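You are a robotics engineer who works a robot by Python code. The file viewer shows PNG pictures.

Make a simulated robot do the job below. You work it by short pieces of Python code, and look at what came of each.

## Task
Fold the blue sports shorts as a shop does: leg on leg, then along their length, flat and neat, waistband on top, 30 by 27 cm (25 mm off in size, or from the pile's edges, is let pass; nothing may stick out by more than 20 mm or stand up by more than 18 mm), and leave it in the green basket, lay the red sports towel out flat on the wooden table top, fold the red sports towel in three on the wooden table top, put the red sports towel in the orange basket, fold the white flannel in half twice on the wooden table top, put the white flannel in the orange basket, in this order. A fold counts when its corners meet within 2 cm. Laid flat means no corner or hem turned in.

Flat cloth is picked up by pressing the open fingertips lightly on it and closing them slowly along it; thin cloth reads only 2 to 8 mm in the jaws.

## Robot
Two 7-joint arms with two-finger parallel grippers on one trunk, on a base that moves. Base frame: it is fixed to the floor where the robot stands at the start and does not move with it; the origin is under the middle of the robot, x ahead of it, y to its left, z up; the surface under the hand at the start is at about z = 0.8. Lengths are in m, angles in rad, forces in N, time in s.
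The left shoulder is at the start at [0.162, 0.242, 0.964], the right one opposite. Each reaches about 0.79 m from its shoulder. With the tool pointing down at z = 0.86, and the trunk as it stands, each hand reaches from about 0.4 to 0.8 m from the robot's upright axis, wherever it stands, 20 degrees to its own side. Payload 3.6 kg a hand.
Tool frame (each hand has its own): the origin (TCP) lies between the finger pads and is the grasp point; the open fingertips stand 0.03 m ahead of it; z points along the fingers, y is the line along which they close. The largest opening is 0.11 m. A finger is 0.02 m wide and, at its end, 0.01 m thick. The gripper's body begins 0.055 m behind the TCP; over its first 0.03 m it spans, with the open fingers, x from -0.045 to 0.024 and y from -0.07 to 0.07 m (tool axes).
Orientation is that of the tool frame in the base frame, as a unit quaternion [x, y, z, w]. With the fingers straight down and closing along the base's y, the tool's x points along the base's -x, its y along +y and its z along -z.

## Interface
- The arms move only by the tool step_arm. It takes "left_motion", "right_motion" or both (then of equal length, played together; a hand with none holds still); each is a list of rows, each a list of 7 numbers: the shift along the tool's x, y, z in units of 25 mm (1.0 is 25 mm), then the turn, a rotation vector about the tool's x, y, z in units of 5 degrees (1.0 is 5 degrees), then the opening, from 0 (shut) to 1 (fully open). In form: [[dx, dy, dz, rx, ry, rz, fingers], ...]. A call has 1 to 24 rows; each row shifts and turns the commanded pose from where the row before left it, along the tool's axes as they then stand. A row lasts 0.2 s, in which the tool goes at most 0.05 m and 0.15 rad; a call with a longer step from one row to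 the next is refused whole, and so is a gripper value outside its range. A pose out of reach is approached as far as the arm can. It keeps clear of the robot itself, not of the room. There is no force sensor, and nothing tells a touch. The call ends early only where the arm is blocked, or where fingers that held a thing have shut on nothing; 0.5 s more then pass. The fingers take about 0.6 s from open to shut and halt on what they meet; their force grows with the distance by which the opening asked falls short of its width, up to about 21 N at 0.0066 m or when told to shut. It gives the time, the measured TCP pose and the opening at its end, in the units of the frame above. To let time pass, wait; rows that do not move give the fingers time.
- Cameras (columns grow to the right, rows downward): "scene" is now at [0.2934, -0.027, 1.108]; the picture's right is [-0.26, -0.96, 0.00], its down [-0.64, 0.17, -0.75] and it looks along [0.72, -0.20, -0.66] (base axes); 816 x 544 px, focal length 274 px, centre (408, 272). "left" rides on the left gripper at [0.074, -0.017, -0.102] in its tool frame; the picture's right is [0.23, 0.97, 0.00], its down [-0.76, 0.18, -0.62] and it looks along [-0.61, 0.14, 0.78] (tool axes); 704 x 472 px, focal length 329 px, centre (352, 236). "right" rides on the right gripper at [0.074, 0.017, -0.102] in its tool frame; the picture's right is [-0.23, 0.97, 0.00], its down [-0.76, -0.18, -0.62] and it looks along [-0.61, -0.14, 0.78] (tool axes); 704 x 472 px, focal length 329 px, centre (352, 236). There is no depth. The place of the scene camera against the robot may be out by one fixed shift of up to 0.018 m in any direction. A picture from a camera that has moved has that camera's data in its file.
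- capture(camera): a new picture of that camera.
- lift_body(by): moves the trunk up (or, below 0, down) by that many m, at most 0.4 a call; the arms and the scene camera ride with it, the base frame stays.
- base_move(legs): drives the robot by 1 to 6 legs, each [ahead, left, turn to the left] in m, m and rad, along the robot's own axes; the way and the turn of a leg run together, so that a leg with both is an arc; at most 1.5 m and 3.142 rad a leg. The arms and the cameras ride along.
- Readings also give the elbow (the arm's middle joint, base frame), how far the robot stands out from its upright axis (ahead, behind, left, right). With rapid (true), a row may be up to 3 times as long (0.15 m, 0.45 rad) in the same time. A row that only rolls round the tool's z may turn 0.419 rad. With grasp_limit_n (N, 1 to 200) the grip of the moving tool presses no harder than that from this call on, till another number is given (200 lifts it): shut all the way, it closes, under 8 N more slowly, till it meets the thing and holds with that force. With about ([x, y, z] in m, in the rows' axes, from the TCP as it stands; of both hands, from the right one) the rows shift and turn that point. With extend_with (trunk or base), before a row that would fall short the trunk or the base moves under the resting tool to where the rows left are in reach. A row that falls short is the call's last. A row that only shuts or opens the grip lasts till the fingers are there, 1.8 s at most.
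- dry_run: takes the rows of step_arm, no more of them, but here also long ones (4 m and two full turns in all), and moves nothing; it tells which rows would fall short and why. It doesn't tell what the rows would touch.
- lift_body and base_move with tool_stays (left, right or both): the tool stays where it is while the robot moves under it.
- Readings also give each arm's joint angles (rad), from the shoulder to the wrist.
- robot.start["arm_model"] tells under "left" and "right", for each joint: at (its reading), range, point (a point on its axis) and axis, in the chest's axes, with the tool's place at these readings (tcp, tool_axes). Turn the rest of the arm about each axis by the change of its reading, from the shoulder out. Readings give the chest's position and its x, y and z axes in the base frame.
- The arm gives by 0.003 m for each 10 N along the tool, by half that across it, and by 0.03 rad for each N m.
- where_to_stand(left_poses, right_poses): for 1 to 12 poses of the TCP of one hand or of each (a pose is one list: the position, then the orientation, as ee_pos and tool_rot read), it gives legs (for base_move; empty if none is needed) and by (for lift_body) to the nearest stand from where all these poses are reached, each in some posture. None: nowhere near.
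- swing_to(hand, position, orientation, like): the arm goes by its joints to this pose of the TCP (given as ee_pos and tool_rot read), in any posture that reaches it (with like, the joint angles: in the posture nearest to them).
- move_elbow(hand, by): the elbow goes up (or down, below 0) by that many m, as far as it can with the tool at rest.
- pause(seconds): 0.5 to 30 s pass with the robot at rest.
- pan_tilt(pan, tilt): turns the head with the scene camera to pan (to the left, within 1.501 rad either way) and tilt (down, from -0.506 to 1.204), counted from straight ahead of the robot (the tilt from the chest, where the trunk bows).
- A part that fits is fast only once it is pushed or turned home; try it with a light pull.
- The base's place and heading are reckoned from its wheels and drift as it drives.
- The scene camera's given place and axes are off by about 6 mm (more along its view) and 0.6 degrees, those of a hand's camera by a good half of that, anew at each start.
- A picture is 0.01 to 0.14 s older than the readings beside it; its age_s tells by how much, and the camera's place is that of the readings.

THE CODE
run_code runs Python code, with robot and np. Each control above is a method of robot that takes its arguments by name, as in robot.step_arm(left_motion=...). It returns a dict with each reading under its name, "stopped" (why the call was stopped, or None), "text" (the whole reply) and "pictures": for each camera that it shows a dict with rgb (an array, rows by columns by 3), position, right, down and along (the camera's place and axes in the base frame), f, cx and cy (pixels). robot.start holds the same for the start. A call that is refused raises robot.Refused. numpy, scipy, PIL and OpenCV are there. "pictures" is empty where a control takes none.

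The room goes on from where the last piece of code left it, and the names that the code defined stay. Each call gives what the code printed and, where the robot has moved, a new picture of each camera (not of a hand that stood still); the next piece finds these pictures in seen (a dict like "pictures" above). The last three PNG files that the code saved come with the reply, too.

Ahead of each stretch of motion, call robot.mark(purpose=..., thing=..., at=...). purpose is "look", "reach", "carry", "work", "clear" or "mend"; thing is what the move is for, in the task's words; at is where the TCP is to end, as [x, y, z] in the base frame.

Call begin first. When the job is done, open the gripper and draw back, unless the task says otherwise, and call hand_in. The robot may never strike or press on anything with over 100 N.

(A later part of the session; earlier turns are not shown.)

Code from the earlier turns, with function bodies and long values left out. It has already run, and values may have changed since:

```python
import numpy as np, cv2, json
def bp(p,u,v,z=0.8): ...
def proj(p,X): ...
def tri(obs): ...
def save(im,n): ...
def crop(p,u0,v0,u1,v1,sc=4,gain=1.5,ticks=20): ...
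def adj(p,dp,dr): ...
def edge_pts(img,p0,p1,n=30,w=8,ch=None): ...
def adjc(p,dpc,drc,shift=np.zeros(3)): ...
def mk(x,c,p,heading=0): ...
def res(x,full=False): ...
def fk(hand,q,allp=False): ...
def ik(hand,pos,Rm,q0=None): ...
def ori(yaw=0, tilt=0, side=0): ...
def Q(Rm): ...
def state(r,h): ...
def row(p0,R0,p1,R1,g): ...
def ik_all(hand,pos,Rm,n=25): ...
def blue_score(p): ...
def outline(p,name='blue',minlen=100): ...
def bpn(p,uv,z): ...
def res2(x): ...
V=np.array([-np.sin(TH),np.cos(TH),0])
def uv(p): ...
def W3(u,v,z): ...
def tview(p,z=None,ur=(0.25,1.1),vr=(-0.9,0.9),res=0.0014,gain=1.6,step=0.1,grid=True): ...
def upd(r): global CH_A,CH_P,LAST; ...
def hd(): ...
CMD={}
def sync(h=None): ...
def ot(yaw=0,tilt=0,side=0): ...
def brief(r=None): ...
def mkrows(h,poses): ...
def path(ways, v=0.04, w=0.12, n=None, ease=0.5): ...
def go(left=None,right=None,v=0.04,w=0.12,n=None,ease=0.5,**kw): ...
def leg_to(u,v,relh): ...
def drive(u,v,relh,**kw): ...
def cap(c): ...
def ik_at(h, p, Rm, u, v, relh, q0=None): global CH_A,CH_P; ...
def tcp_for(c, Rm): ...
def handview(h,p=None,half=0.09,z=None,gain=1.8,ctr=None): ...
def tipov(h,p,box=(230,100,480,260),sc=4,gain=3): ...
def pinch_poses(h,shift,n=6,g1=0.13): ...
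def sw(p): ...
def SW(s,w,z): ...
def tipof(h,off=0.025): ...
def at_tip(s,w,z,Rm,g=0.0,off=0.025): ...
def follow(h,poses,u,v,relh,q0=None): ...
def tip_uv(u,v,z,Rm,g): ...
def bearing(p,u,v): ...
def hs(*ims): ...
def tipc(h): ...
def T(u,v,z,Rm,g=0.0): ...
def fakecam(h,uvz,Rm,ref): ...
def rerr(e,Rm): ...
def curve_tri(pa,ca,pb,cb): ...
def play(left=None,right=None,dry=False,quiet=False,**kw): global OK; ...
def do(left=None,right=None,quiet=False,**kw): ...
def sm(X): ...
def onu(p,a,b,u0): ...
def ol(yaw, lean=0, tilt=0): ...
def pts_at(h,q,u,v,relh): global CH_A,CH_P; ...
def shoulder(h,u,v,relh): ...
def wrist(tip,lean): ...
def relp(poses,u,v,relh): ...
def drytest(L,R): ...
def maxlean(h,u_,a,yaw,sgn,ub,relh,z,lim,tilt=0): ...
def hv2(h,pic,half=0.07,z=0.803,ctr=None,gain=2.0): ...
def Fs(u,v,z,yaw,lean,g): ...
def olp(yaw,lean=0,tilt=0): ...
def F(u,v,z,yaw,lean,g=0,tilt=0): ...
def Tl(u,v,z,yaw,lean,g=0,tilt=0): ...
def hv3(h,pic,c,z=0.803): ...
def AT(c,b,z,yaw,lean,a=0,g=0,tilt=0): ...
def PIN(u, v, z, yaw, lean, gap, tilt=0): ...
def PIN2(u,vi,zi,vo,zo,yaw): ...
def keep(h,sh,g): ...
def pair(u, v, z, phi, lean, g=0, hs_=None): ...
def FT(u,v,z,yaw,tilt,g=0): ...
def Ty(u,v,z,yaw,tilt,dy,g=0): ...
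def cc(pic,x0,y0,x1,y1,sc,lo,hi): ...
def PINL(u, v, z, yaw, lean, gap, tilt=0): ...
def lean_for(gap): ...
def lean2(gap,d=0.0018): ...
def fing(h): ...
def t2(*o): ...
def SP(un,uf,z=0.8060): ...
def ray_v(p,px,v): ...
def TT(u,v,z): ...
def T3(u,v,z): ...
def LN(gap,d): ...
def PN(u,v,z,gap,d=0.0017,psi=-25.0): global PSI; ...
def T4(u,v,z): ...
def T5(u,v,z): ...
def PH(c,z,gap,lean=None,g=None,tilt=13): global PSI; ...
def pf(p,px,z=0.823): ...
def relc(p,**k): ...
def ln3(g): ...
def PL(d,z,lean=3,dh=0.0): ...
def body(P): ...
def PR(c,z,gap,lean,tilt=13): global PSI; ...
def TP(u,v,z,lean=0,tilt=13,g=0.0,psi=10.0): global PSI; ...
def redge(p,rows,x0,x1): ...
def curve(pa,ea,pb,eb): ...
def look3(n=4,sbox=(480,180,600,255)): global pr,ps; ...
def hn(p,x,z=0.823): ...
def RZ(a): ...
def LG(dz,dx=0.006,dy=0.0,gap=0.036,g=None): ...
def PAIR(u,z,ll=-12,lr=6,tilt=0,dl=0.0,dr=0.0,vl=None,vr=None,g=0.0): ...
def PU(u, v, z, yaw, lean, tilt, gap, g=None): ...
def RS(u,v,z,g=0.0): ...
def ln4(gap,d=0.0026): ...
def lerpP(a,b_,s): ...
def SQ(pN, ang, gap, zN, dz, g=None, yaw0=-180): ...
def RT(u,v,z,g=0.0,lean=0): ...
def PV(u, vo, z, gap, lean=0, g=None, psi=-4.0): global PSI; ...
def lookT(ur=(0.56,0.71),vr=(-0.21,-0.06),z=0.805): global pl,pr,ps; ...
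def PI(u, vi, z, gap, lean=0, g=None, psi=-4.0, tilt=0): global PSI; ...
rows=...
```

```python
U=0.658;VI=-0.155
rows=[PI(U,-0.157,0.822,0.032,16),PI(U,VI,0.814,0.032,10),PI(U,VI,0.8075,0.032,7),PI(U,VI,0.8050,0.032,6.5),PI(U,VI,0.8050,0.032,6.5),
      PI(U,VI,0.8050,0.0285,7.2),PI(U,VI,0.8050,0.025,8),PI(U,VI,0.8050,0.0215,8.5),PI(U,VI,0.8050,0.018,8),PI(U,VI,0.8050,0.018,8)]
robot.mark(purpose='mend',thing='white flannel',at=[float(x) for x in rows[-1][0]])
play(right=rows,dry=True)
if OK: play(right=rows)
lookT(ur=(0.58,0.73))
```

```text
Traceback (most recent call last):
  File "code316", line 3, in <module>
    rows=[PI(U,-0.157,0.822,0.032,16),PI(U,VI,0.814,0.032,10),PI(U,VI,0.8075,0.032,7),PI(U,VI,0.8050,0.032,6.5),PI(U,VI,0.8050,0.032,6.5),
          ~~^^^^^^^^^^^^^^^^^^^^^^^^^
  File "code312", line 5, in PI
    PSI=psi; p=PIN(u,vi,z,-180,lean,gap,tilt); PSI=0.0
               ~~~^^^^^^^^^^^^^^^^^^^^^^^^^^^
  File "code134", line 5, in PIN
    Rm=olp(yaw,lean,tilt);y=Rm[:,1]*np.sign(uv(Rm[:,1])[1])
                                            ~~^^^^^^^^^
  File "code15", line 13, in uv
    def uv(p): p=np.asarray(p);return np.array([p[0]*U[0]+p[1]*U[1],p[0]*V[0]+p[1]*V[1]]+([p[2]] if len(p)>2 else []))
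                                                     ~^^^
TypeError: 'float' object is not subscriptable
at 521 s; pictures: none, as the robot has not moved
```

```python
print(V,type(V))
U=np.array([V[1],-V[0]]+([0.0] if len(V)>2 else [])); PSI=0.0
print(U); brief()
print(uv(PI(0.656,-0.160,0.830,0.032,22)[0]), uv(CMD['right'][0]))
```

```text
[0.33483229 0.94227774 0.        ] <class 'numpy.ndarray'>
[ 0.94227774 -0.33483229  0.        ]
left uv [0.635  0.0957 0.9428] err mm [-0.  -0.5 -0. ] rot err [ 0.3 -0.1 -0. ] gap 0.0444 q [1.27, 1.18, -1.19, 2.04, -1.96, 1.58, 0.25] elbow [0.42 0.36 1.11]
right uv [ 0.6544 -0.1861  0.8523] err mm [ 0.2 -0.1  0.5] rot err [-0.1 -0.1  0.1] gap 0.0322 q [1.37, 0.5, -1.58, 1.81, -2.21, 1.29, 1.01] elbow [ 0.55 -0.53  1.07]
t 521.5 base uv [ 0.2041 -0.1597] rel heading -0.03 chest z 1.1718 stopped None
[ 0.65418123 -0.18600963  0.85182181] [ 0.65418123 -0.18600963  0.85182181]
at 521 s; pictures: none, as the robot has not moved
```

```python
uq=0.658;vq=-0.155
rows=[PI(uq,-0.157,0.822,0.032,16),PI(uq,vq,0.814,0.032,10),PI(uq,vq,0.8075,0.032,7),PI(uq,vq,0.8050,0.032,6.5),PI(uq,vq,0.8050,0.032,6.5),
      PI(uq,vq,0.8050,0.0285,7.2),PI(uq,vq,0.8050,0.025,8),PI(uq,vq,0.8050,0.0215,8.5),PI(uq,vq,0.8050,0.018,8),PI(uq,vq,0.8050,0.018,8)]
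robot.mark(purpose='mend',thing='white flannel',at=[float(x) for x in rows[-1][0]])
play(right=rows,dry=True)
if OK: play(right=rows)
lookT(ur=(0.58,0.73))
```

```text
left uv [0.635  0.0957 0.9428] err mm [-0.  -0.5 -0. ] rot err [ 0.3 -0.1 -0. ] gap 0.0444 q [1.27, 1.18, -1.19, 2.04, -1.96, 1.58, 0.25] elbow [0.42 0.36 1.11]
right uv [ 0.6577 -0.168   0.834 ] err mm [0.6 0.1 0.5] rot err [ 0.3 -0.2  0.2] gap 0.0174 q [1.46, 0.3, -1.7, 1.66, -2.26, 1.48, 1.03] elbow [ 0.58 -0.47  1.08]
t 523.9 base uv [ 0.2041 -0.1597] rel heading -0.03 chest z 1.1718 stopped None
at 524 s; pictures: scene, right, h.png, t.png, s.png
```

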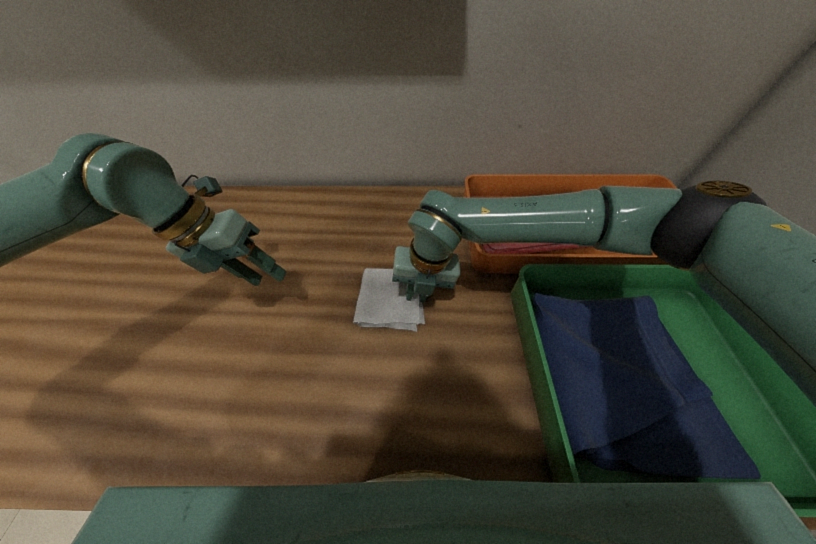

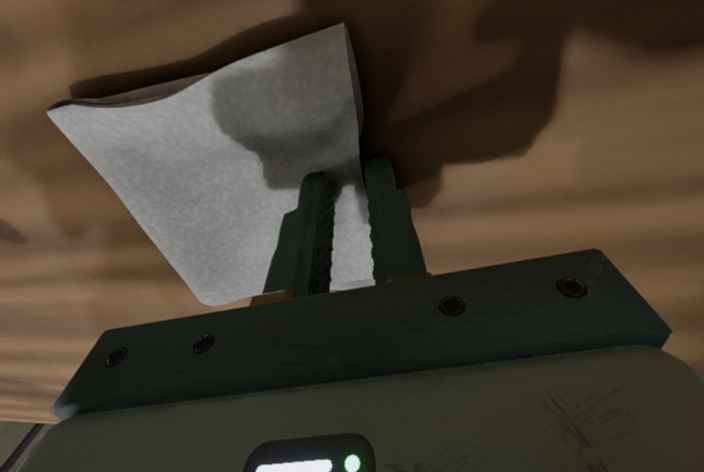

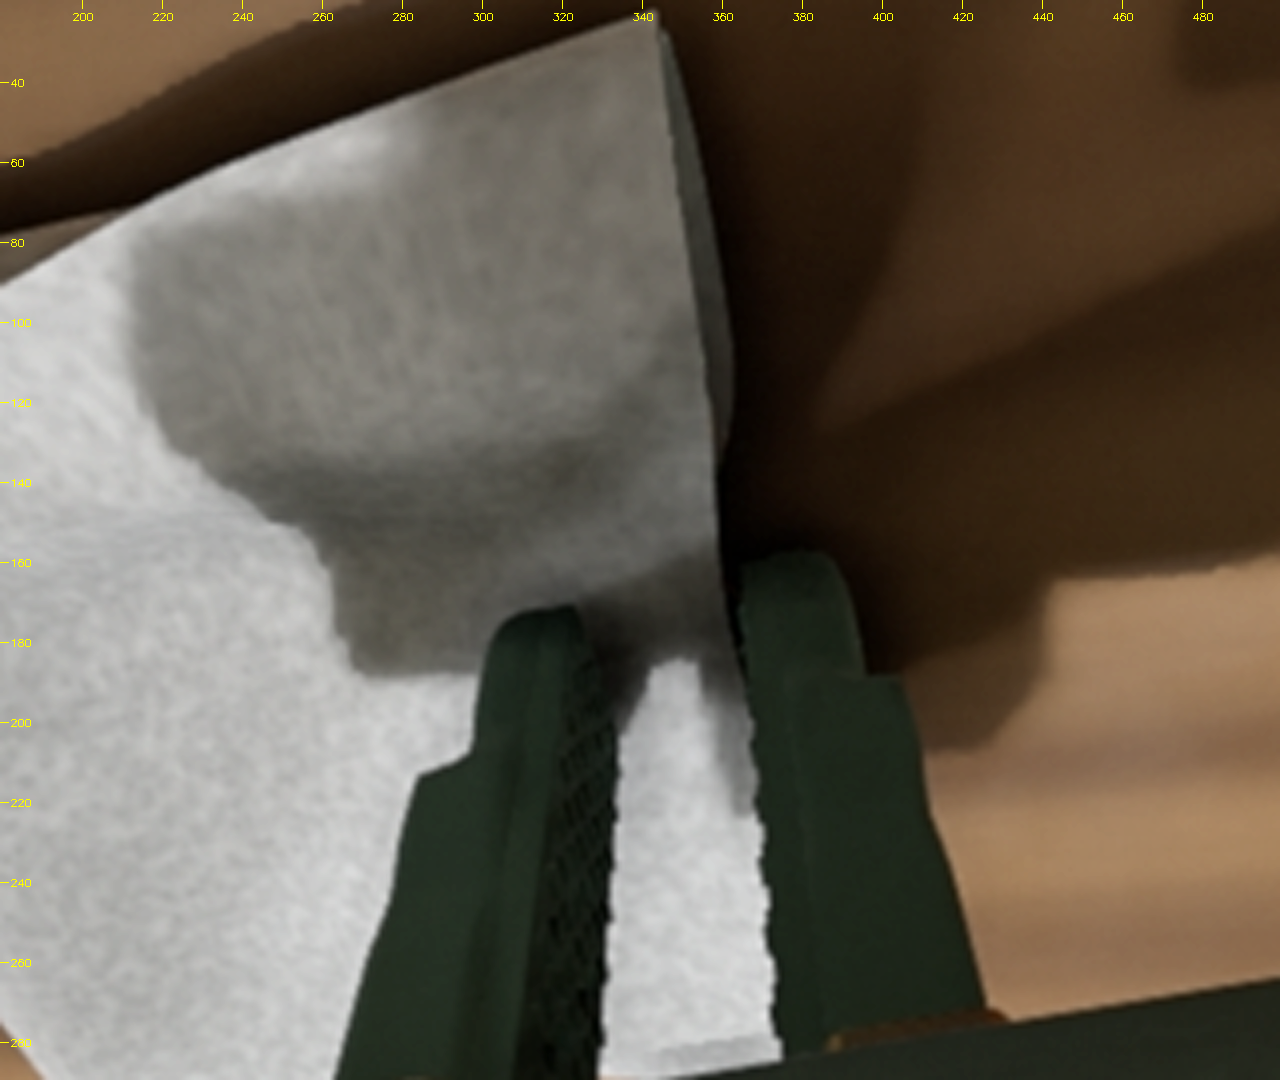

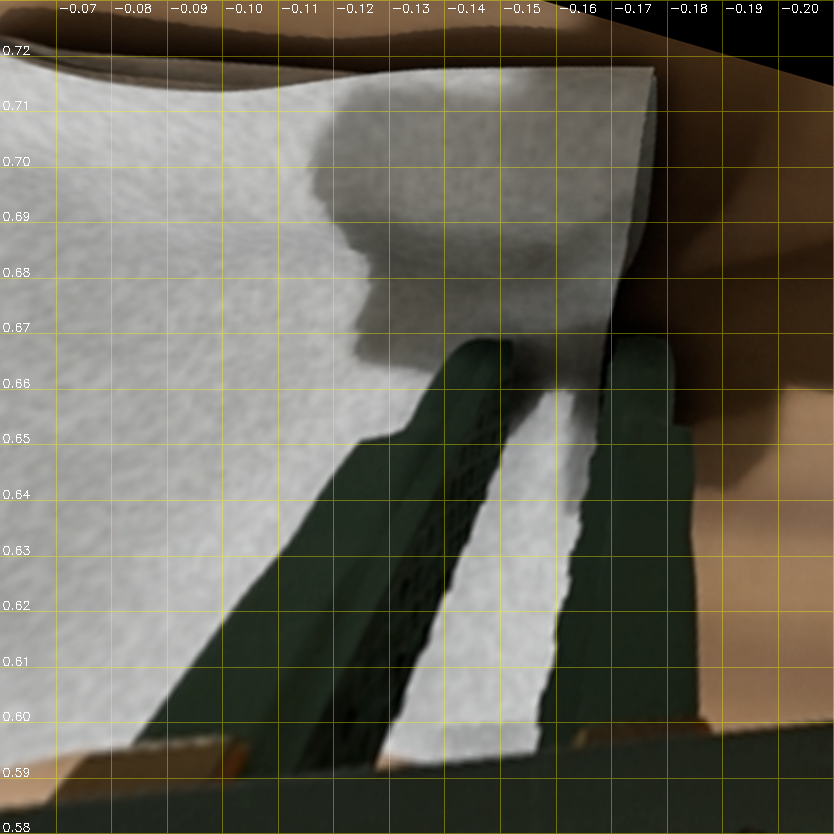

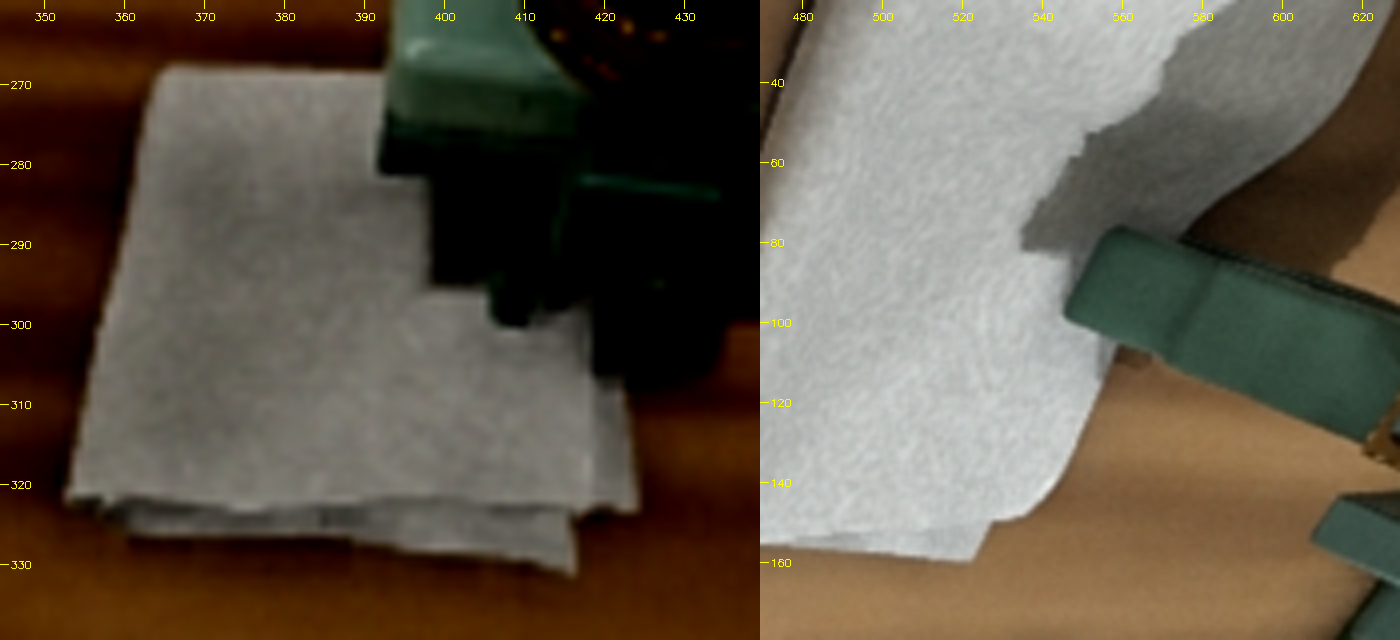

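```python
rows=[PI(uq,vq,0.8052,0.018,4),PI(uq,vq,0.8053,0.0145,1),PI(uq,vq,0.8054,0.011,0),PI(uq,vq,0.8054,0.0075,0),PI(uq,vq,0.8056,0.004,0,g=0.0),PI(uq,vq,0.8056,0.004,0,g=0.0),PI(uq,vq,0.8056,0.004,0,g=0.0)]
play(right=rows)
lookT(ur=(0.58,0.73))
```

```text
left uv [0.6349 0.0956 0.9429] err mm [-0.1 -0.6  0.1] rot err [ 0.2 -0.1 -0.1] gap 0.0444 q [1.27, 1.18, -1.19, 2.04, -1.96, 1.58, 0.25] elbow [0.42 0.36 1.11]
right uv [ 0.6588 -0.157   0.8367] err mm [0.9 0.  1.1] rot err [ 0.1 -0.1  0.1] gap 0.0022 q [1.52, 0.18, -1.76, 1.55, -2.26, 1.6, 1.01] elbow [ 0.59 -0.43  1.1 ]
t 525.4 base uv [ 0.2041 -0.1597] rel heading -0.03 chest z 1.1718 stopped None
at 525 s; pictures: scene, right, h.png, t.png, s.png
```

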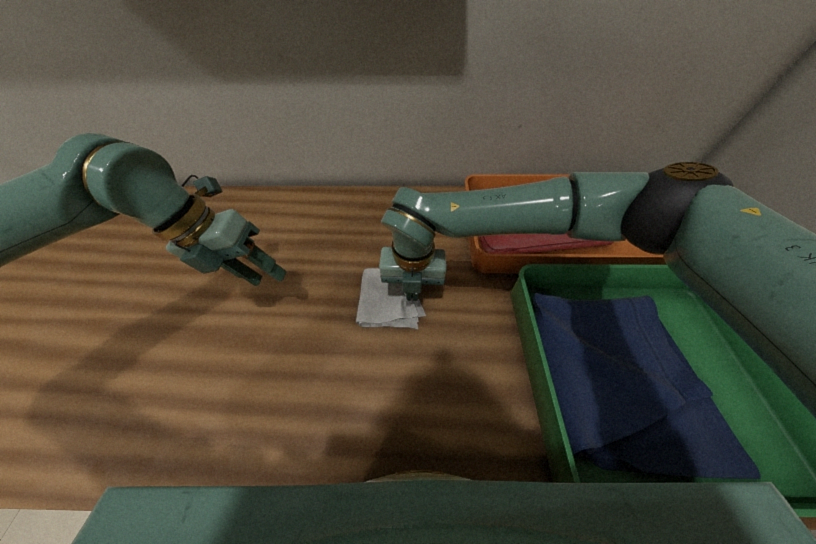

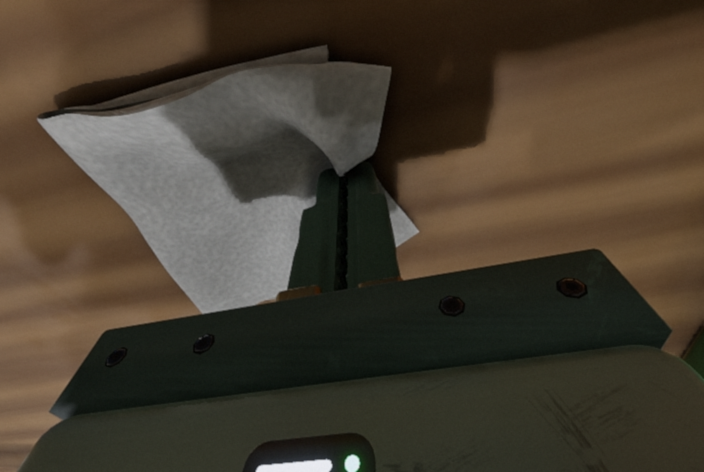

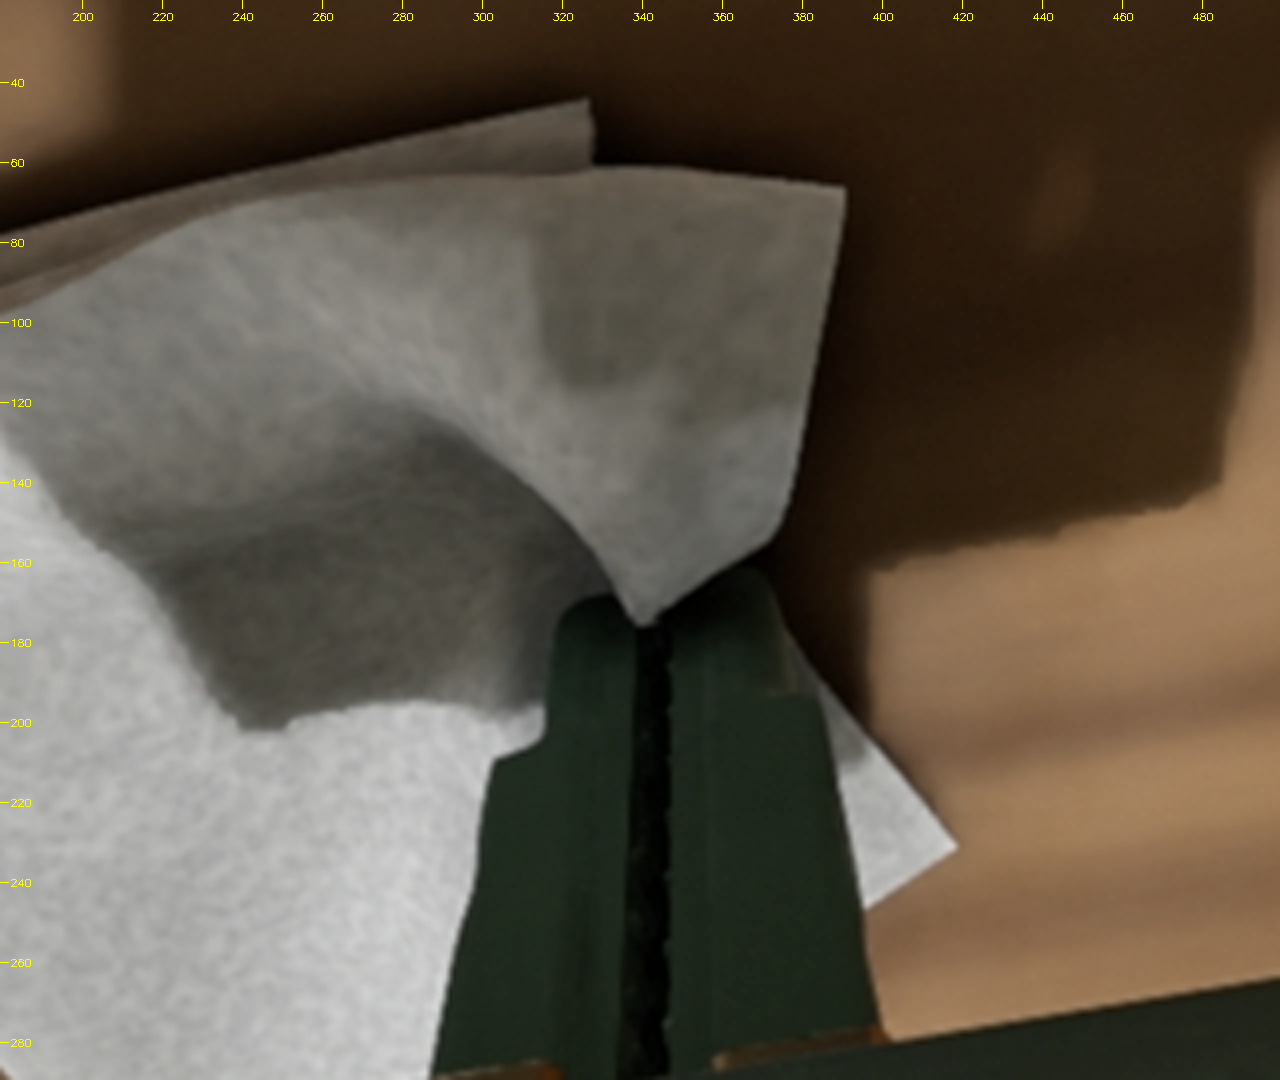

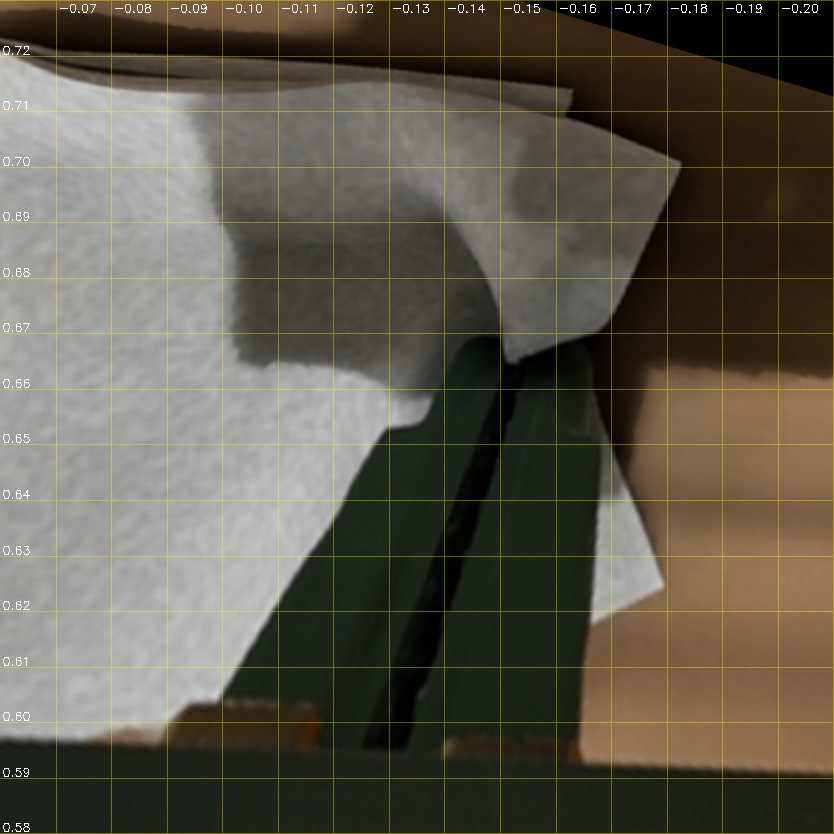

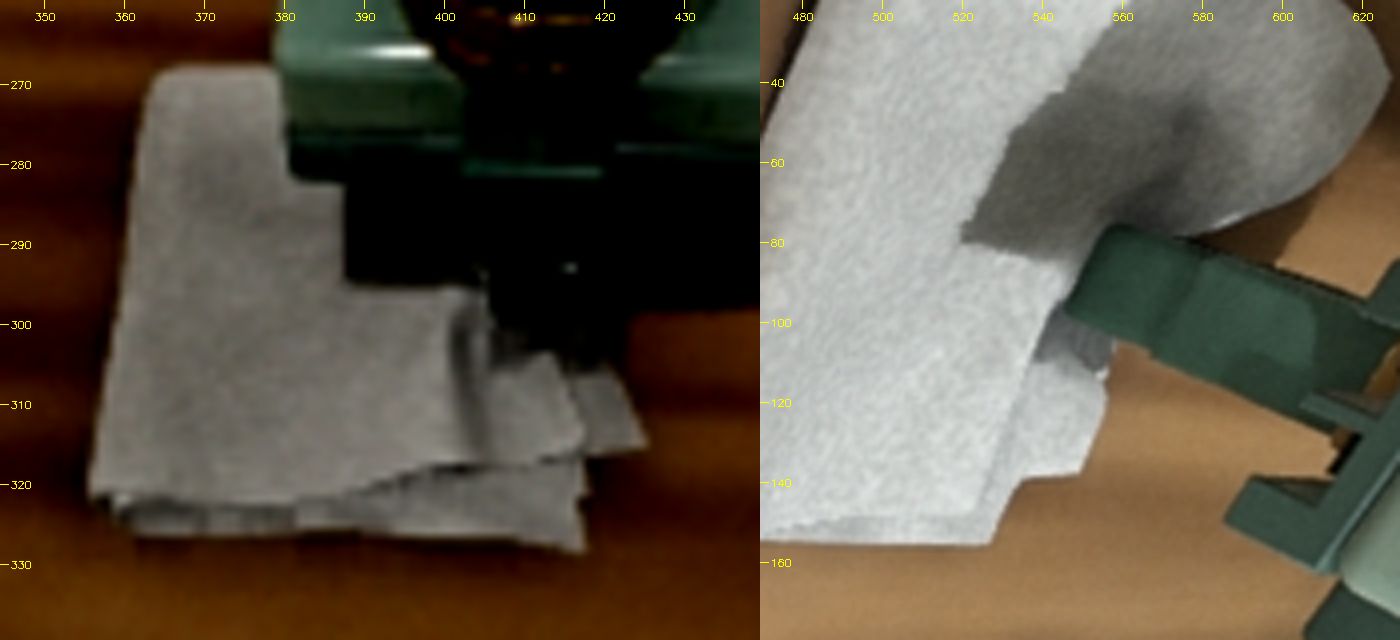

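```python
a1=PI(uq-0.001,vq+0.001,0.816,0.004,0,g=0.0); a2=PI(uq-0.004,vq+0.005,0.832,0.004,0,g=0.0)
robot.mark(purpose='mend',thing='white flannel',at=[float(x) for x in a2[0]])
do(right=[a1,a2],v=0.006)
lookT(ur=(0.58,0.73))
```

```text
left uv [0.635  0.0957 0.9428] err mm [-0.  -0.5 -0. ] rot err [ 0.2 -0.1 -0.1] gap 0.0444 q [1.27, 1.18, -1.19, 2.04, -1.96, 1.58, 0.25] elbow [0.42 0.36 1.11]
right uv [ 0.6541 -0.1522  0.863 ] err mm [ 0.2 -0.2  1. ] rot err [ 0.2 -0.2  0. ] gap 0.0022 q [1.57, 0.18, -1.74, 1.6, -2.23, 1.64, 1.02] elbow [ 0.59 -0.43  1.11]
t 527.1 base uv [ 0.2041 -0.1597] rel heading -0.03 chest z 1.1718 stopped None
at 527 s; pictures: scene, right, h.png, t.png, s.png
```

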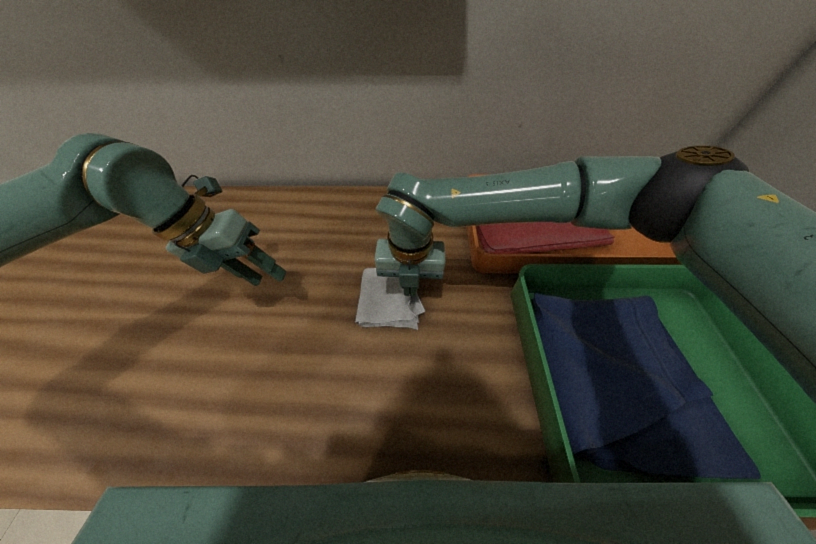

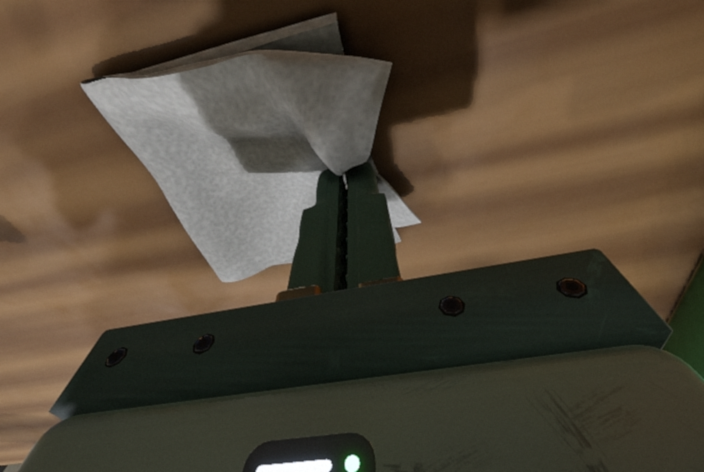

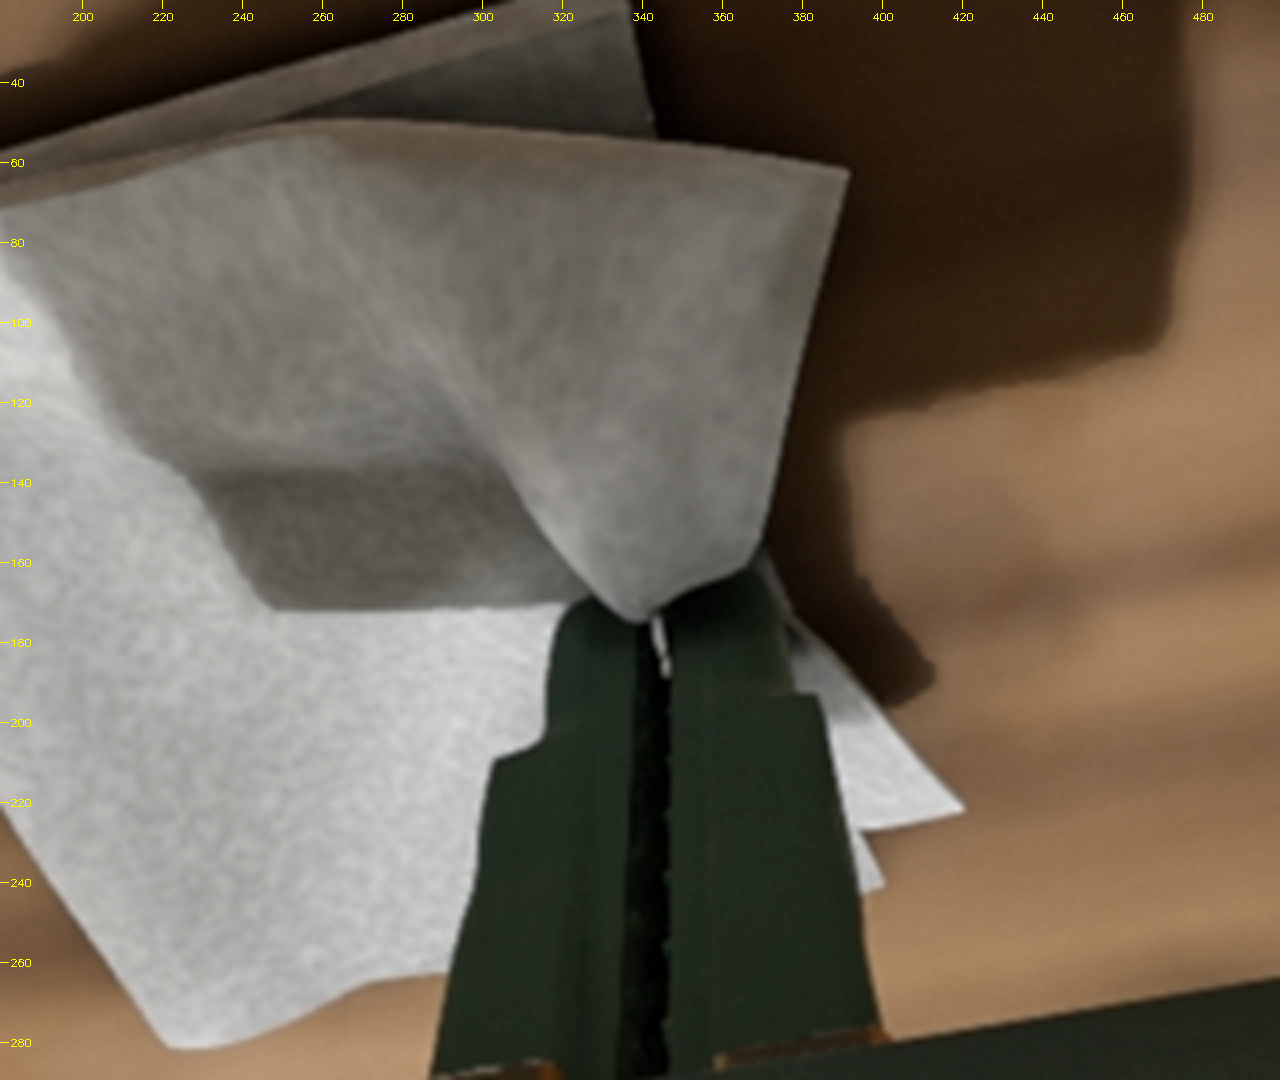

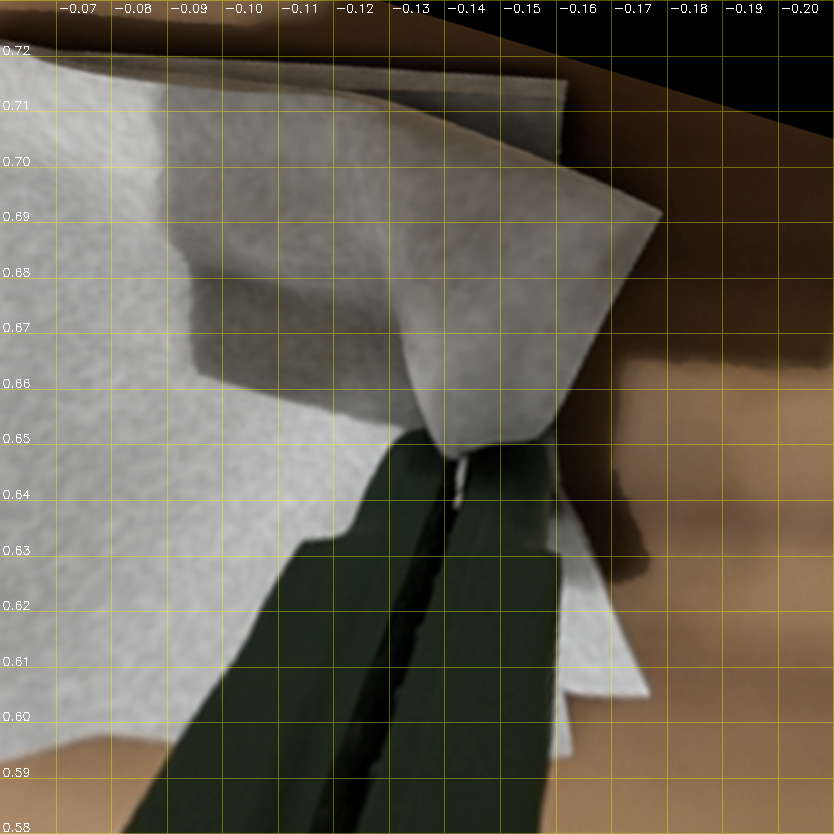

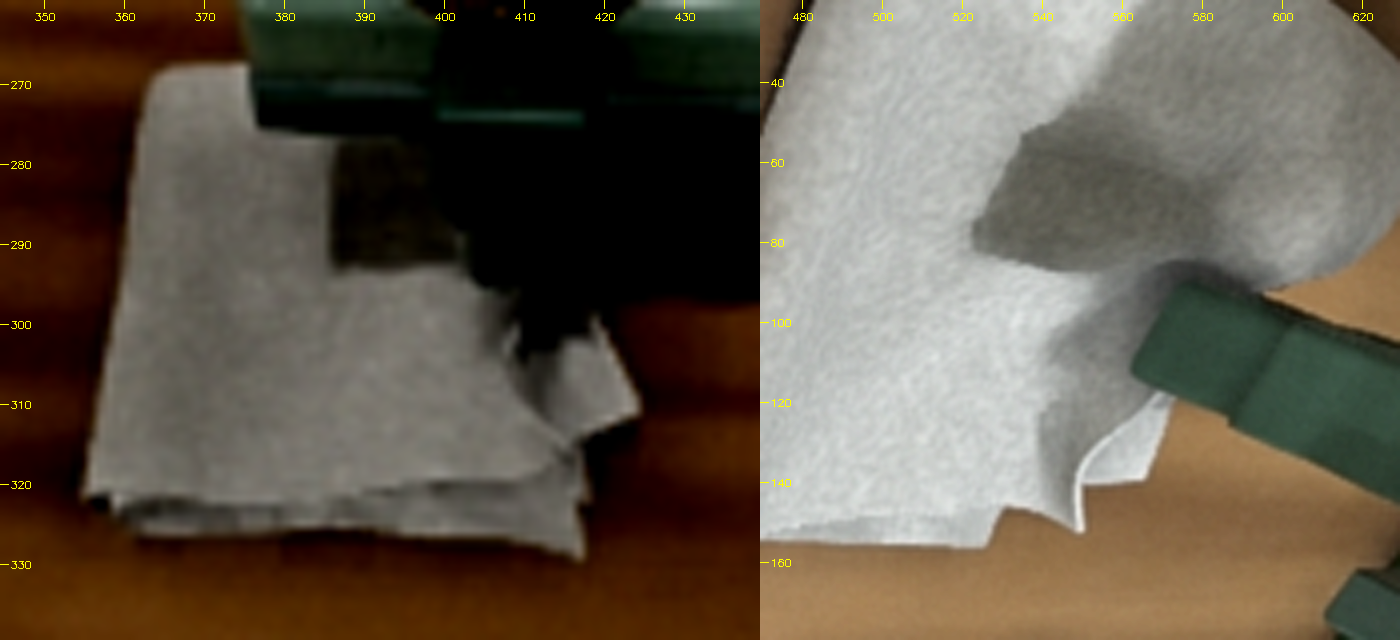

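```python
uq=0.6525;vq=-0.1450
w1=PI(uq-0.001,vq+0.002,0.834,0.003,0,g=0.0); w2=PI(uq-0.001,vq+0.002,0.820,0.003,0,g=0.0); w3=PI(uq,vq,0.8075,0.003,0,g=0.0)
robot.mark(purpose='mend',thing='white flannel',at=[float(x) for x in w3[0]])
do(right=[w1,w2,w3],v=0.006)
rows=[PI(uq,vq,0.8066,0.007,0),PI(uq,vq,0.8060,0.012,1),PI(uq,vq,0.8058,0.018,2),PI(uq,vq,0.8058,0.025,3),PI(uq,vq,0.8058,0.032,3),PI(uq,vq,0.8058,0.038,3),PI(uq,vq,0.8058,0.038,3)]
play(right=rows)
lookT(ur=(0.58,0.73))
```

```text
left uv [0.6353 0.0958 0.9429] err mm [ 0.3 -0.4  0.1] rot err [ 0.2 -0.1 -0.1] gap 0.0444 q [1.27, 1.18, -1.19, 2.04, -1.95, 1.58, 0.25] elbow [0.42 0.36 1.11]
right uv [ 0.6535 -0.1468  0.8382] err mm [ 1.1 -0.3  0.7] rot err [ 0.2 -0.2  0.1] gap 0.0022 q [1.52, 0.15, -1.76, 1.55, -2.26, 1.6, 1.03] elbow [ 0.59 -0.42  1.1 ]
t 529.1 base uv [ 0.2041 -0.1597] rel heading -0.03 chest z 1.1717 stopped None
left uv [0.635  0.0958 0.9431] err mm [-0.  -0.4  0.3] rot err [ 0.3  0.  -0. ] gap 0.0444 q [1.27, 1.18, -1.19, 2.04, -1.95, 1.59, 0.25] elbow [0.42 0.36 1.11]
right uv [ 0.6521 -0.1652  0.835 ] err mm [1.  0.3 0.2] rot err [ 0.2 -0.2  0. ] gap 0.038 q [1.5, 0.24, -1.74, 1.63, -2.27, 1.55, 1.04] elbow [ 0.58 -0.45  1.09]
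t 530.7 base uv [ 0.2041 -0.1597] rel heading -0.03 chest z 1.1718 stopped None
at 531 s; pictures: scene, right, h.png, t.png, s.png
```

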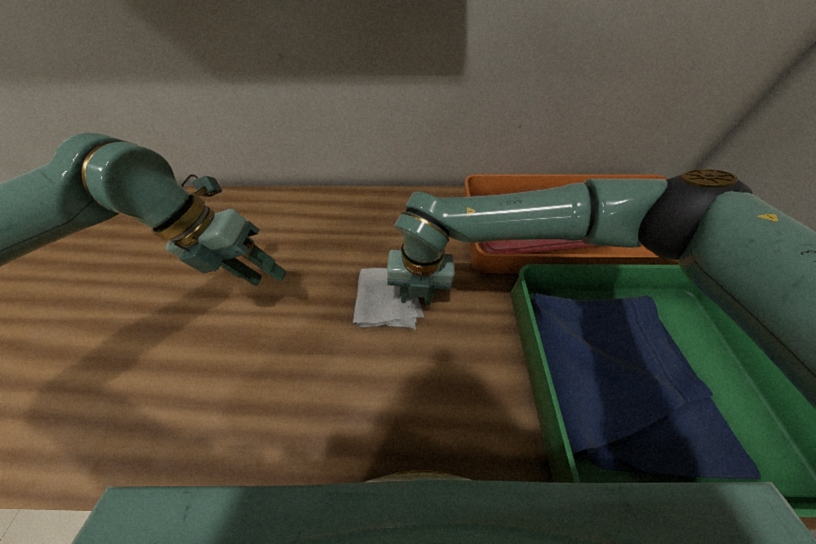

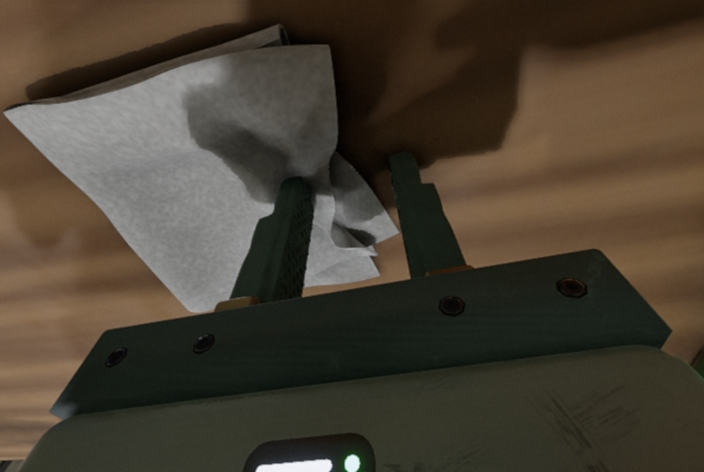

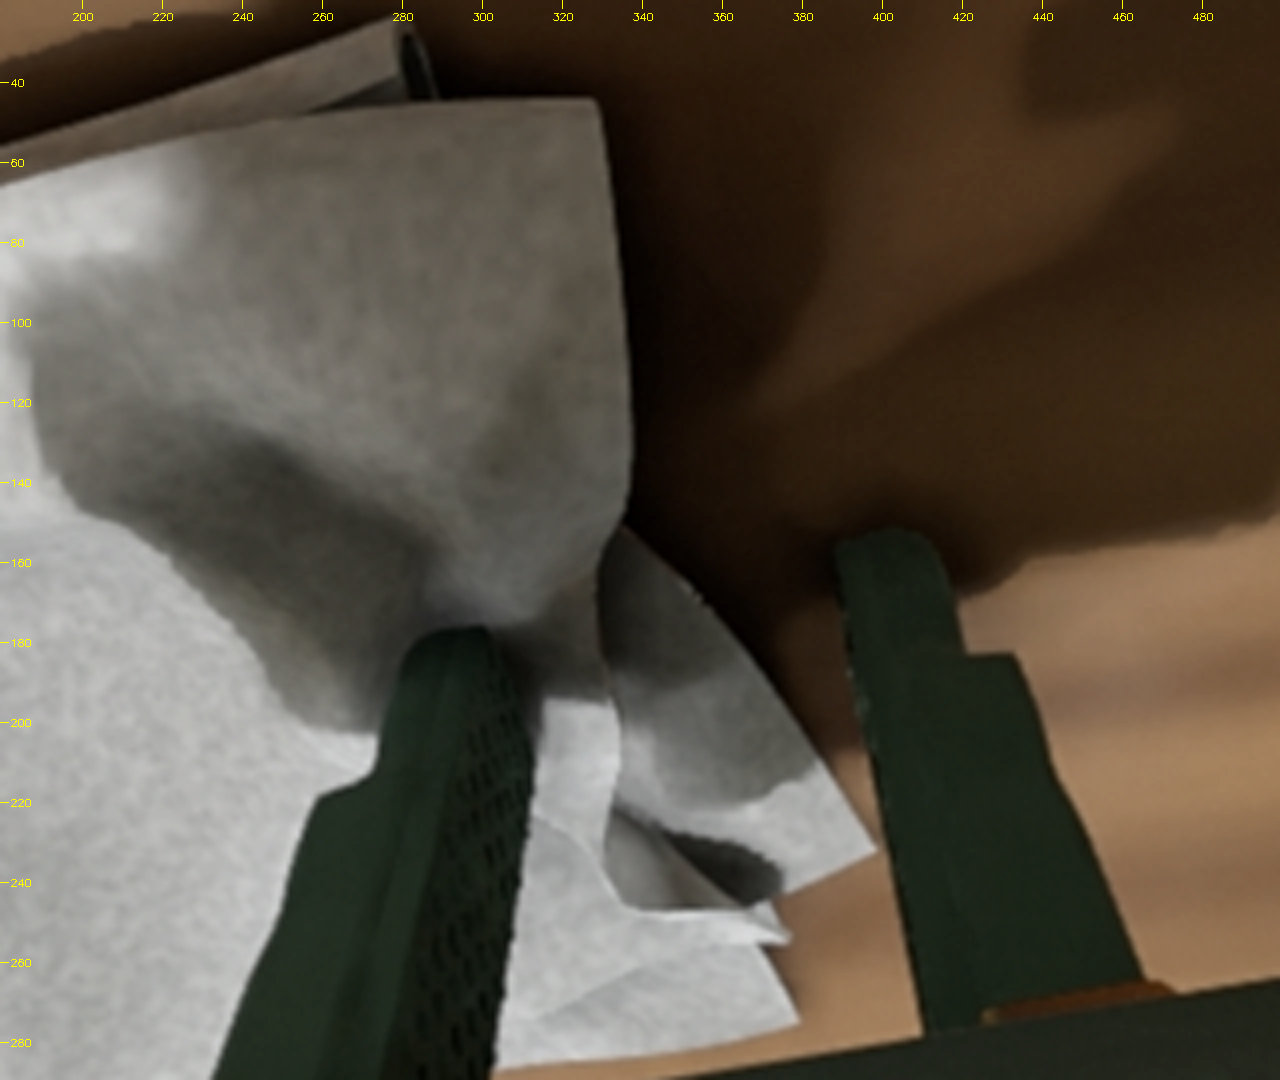

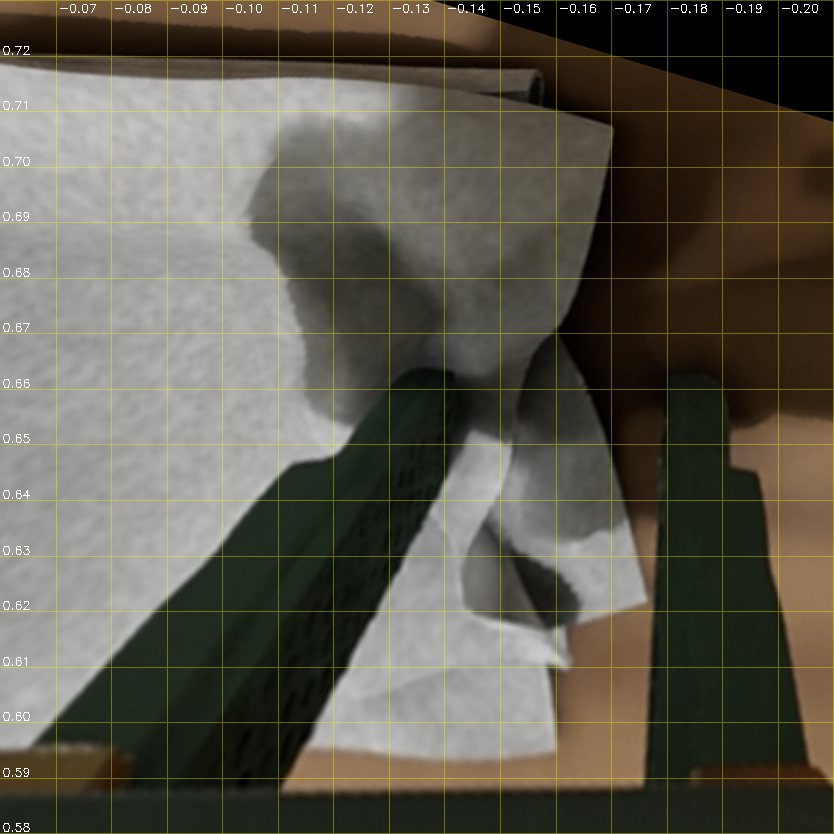

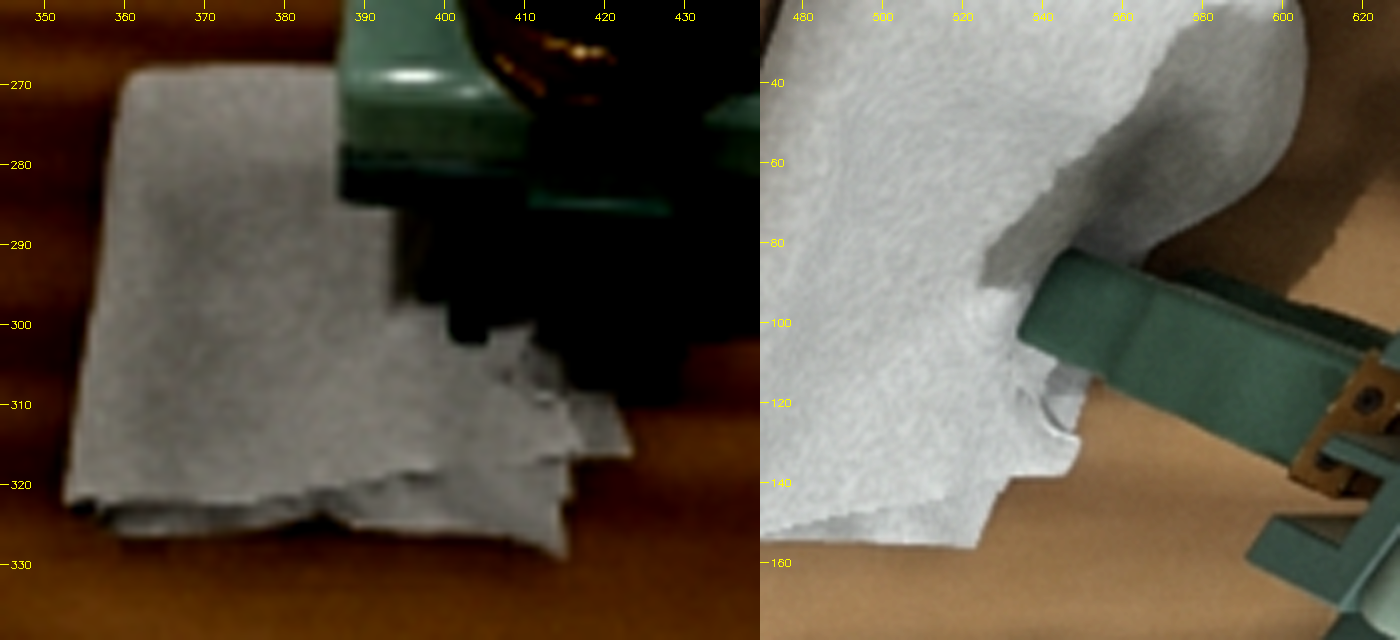

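```python
rows=[PI(uq,vq,0.810,0.038,3),PI(uq,vq,0.817,0.038,3),PI(uq,vq,0.826,0.038,3),PI(uq,vq,0.834,0.038,3),PI(uq,vq,0.836,0.038,3),PI(uq,vq,0.836,0.038,3)]
robot.mark(purpose='mend',thing='white flannel',at=[float(x) for x in rows[-1][0]])
play(right=rows)
lookT(ur=(0.58,0.73))
```

```text
left uv [0.6351 0.0958 0.943 ] err mm [ 0.1 -0.5  0.2] rot err [ 0.3  0.  -0.2] gap 0.0444 q [1.27, 1.18, -1.19, 2.04, -1.95, 1.59, 0.25] elbow [0.42 0.36 1.11]
right uv [ 0.6521 -0.1652  0.8653] err mm [1.1 0.3 0.3] rot err [ 0.1 -0.1  0. ] gap 0.0378 q [1.56, 0.26, -1.72, 1.67, -2.24, 1.6, 1.04] elbow [ 0.59 -0.45  1.11]
t 532.0 base uv [ 0.2041 -0.1597] rel heading -0.03 chest z 1.1718 stopped None
at 532 s; pictures: scene, right, h.png, t.png, s.png
```

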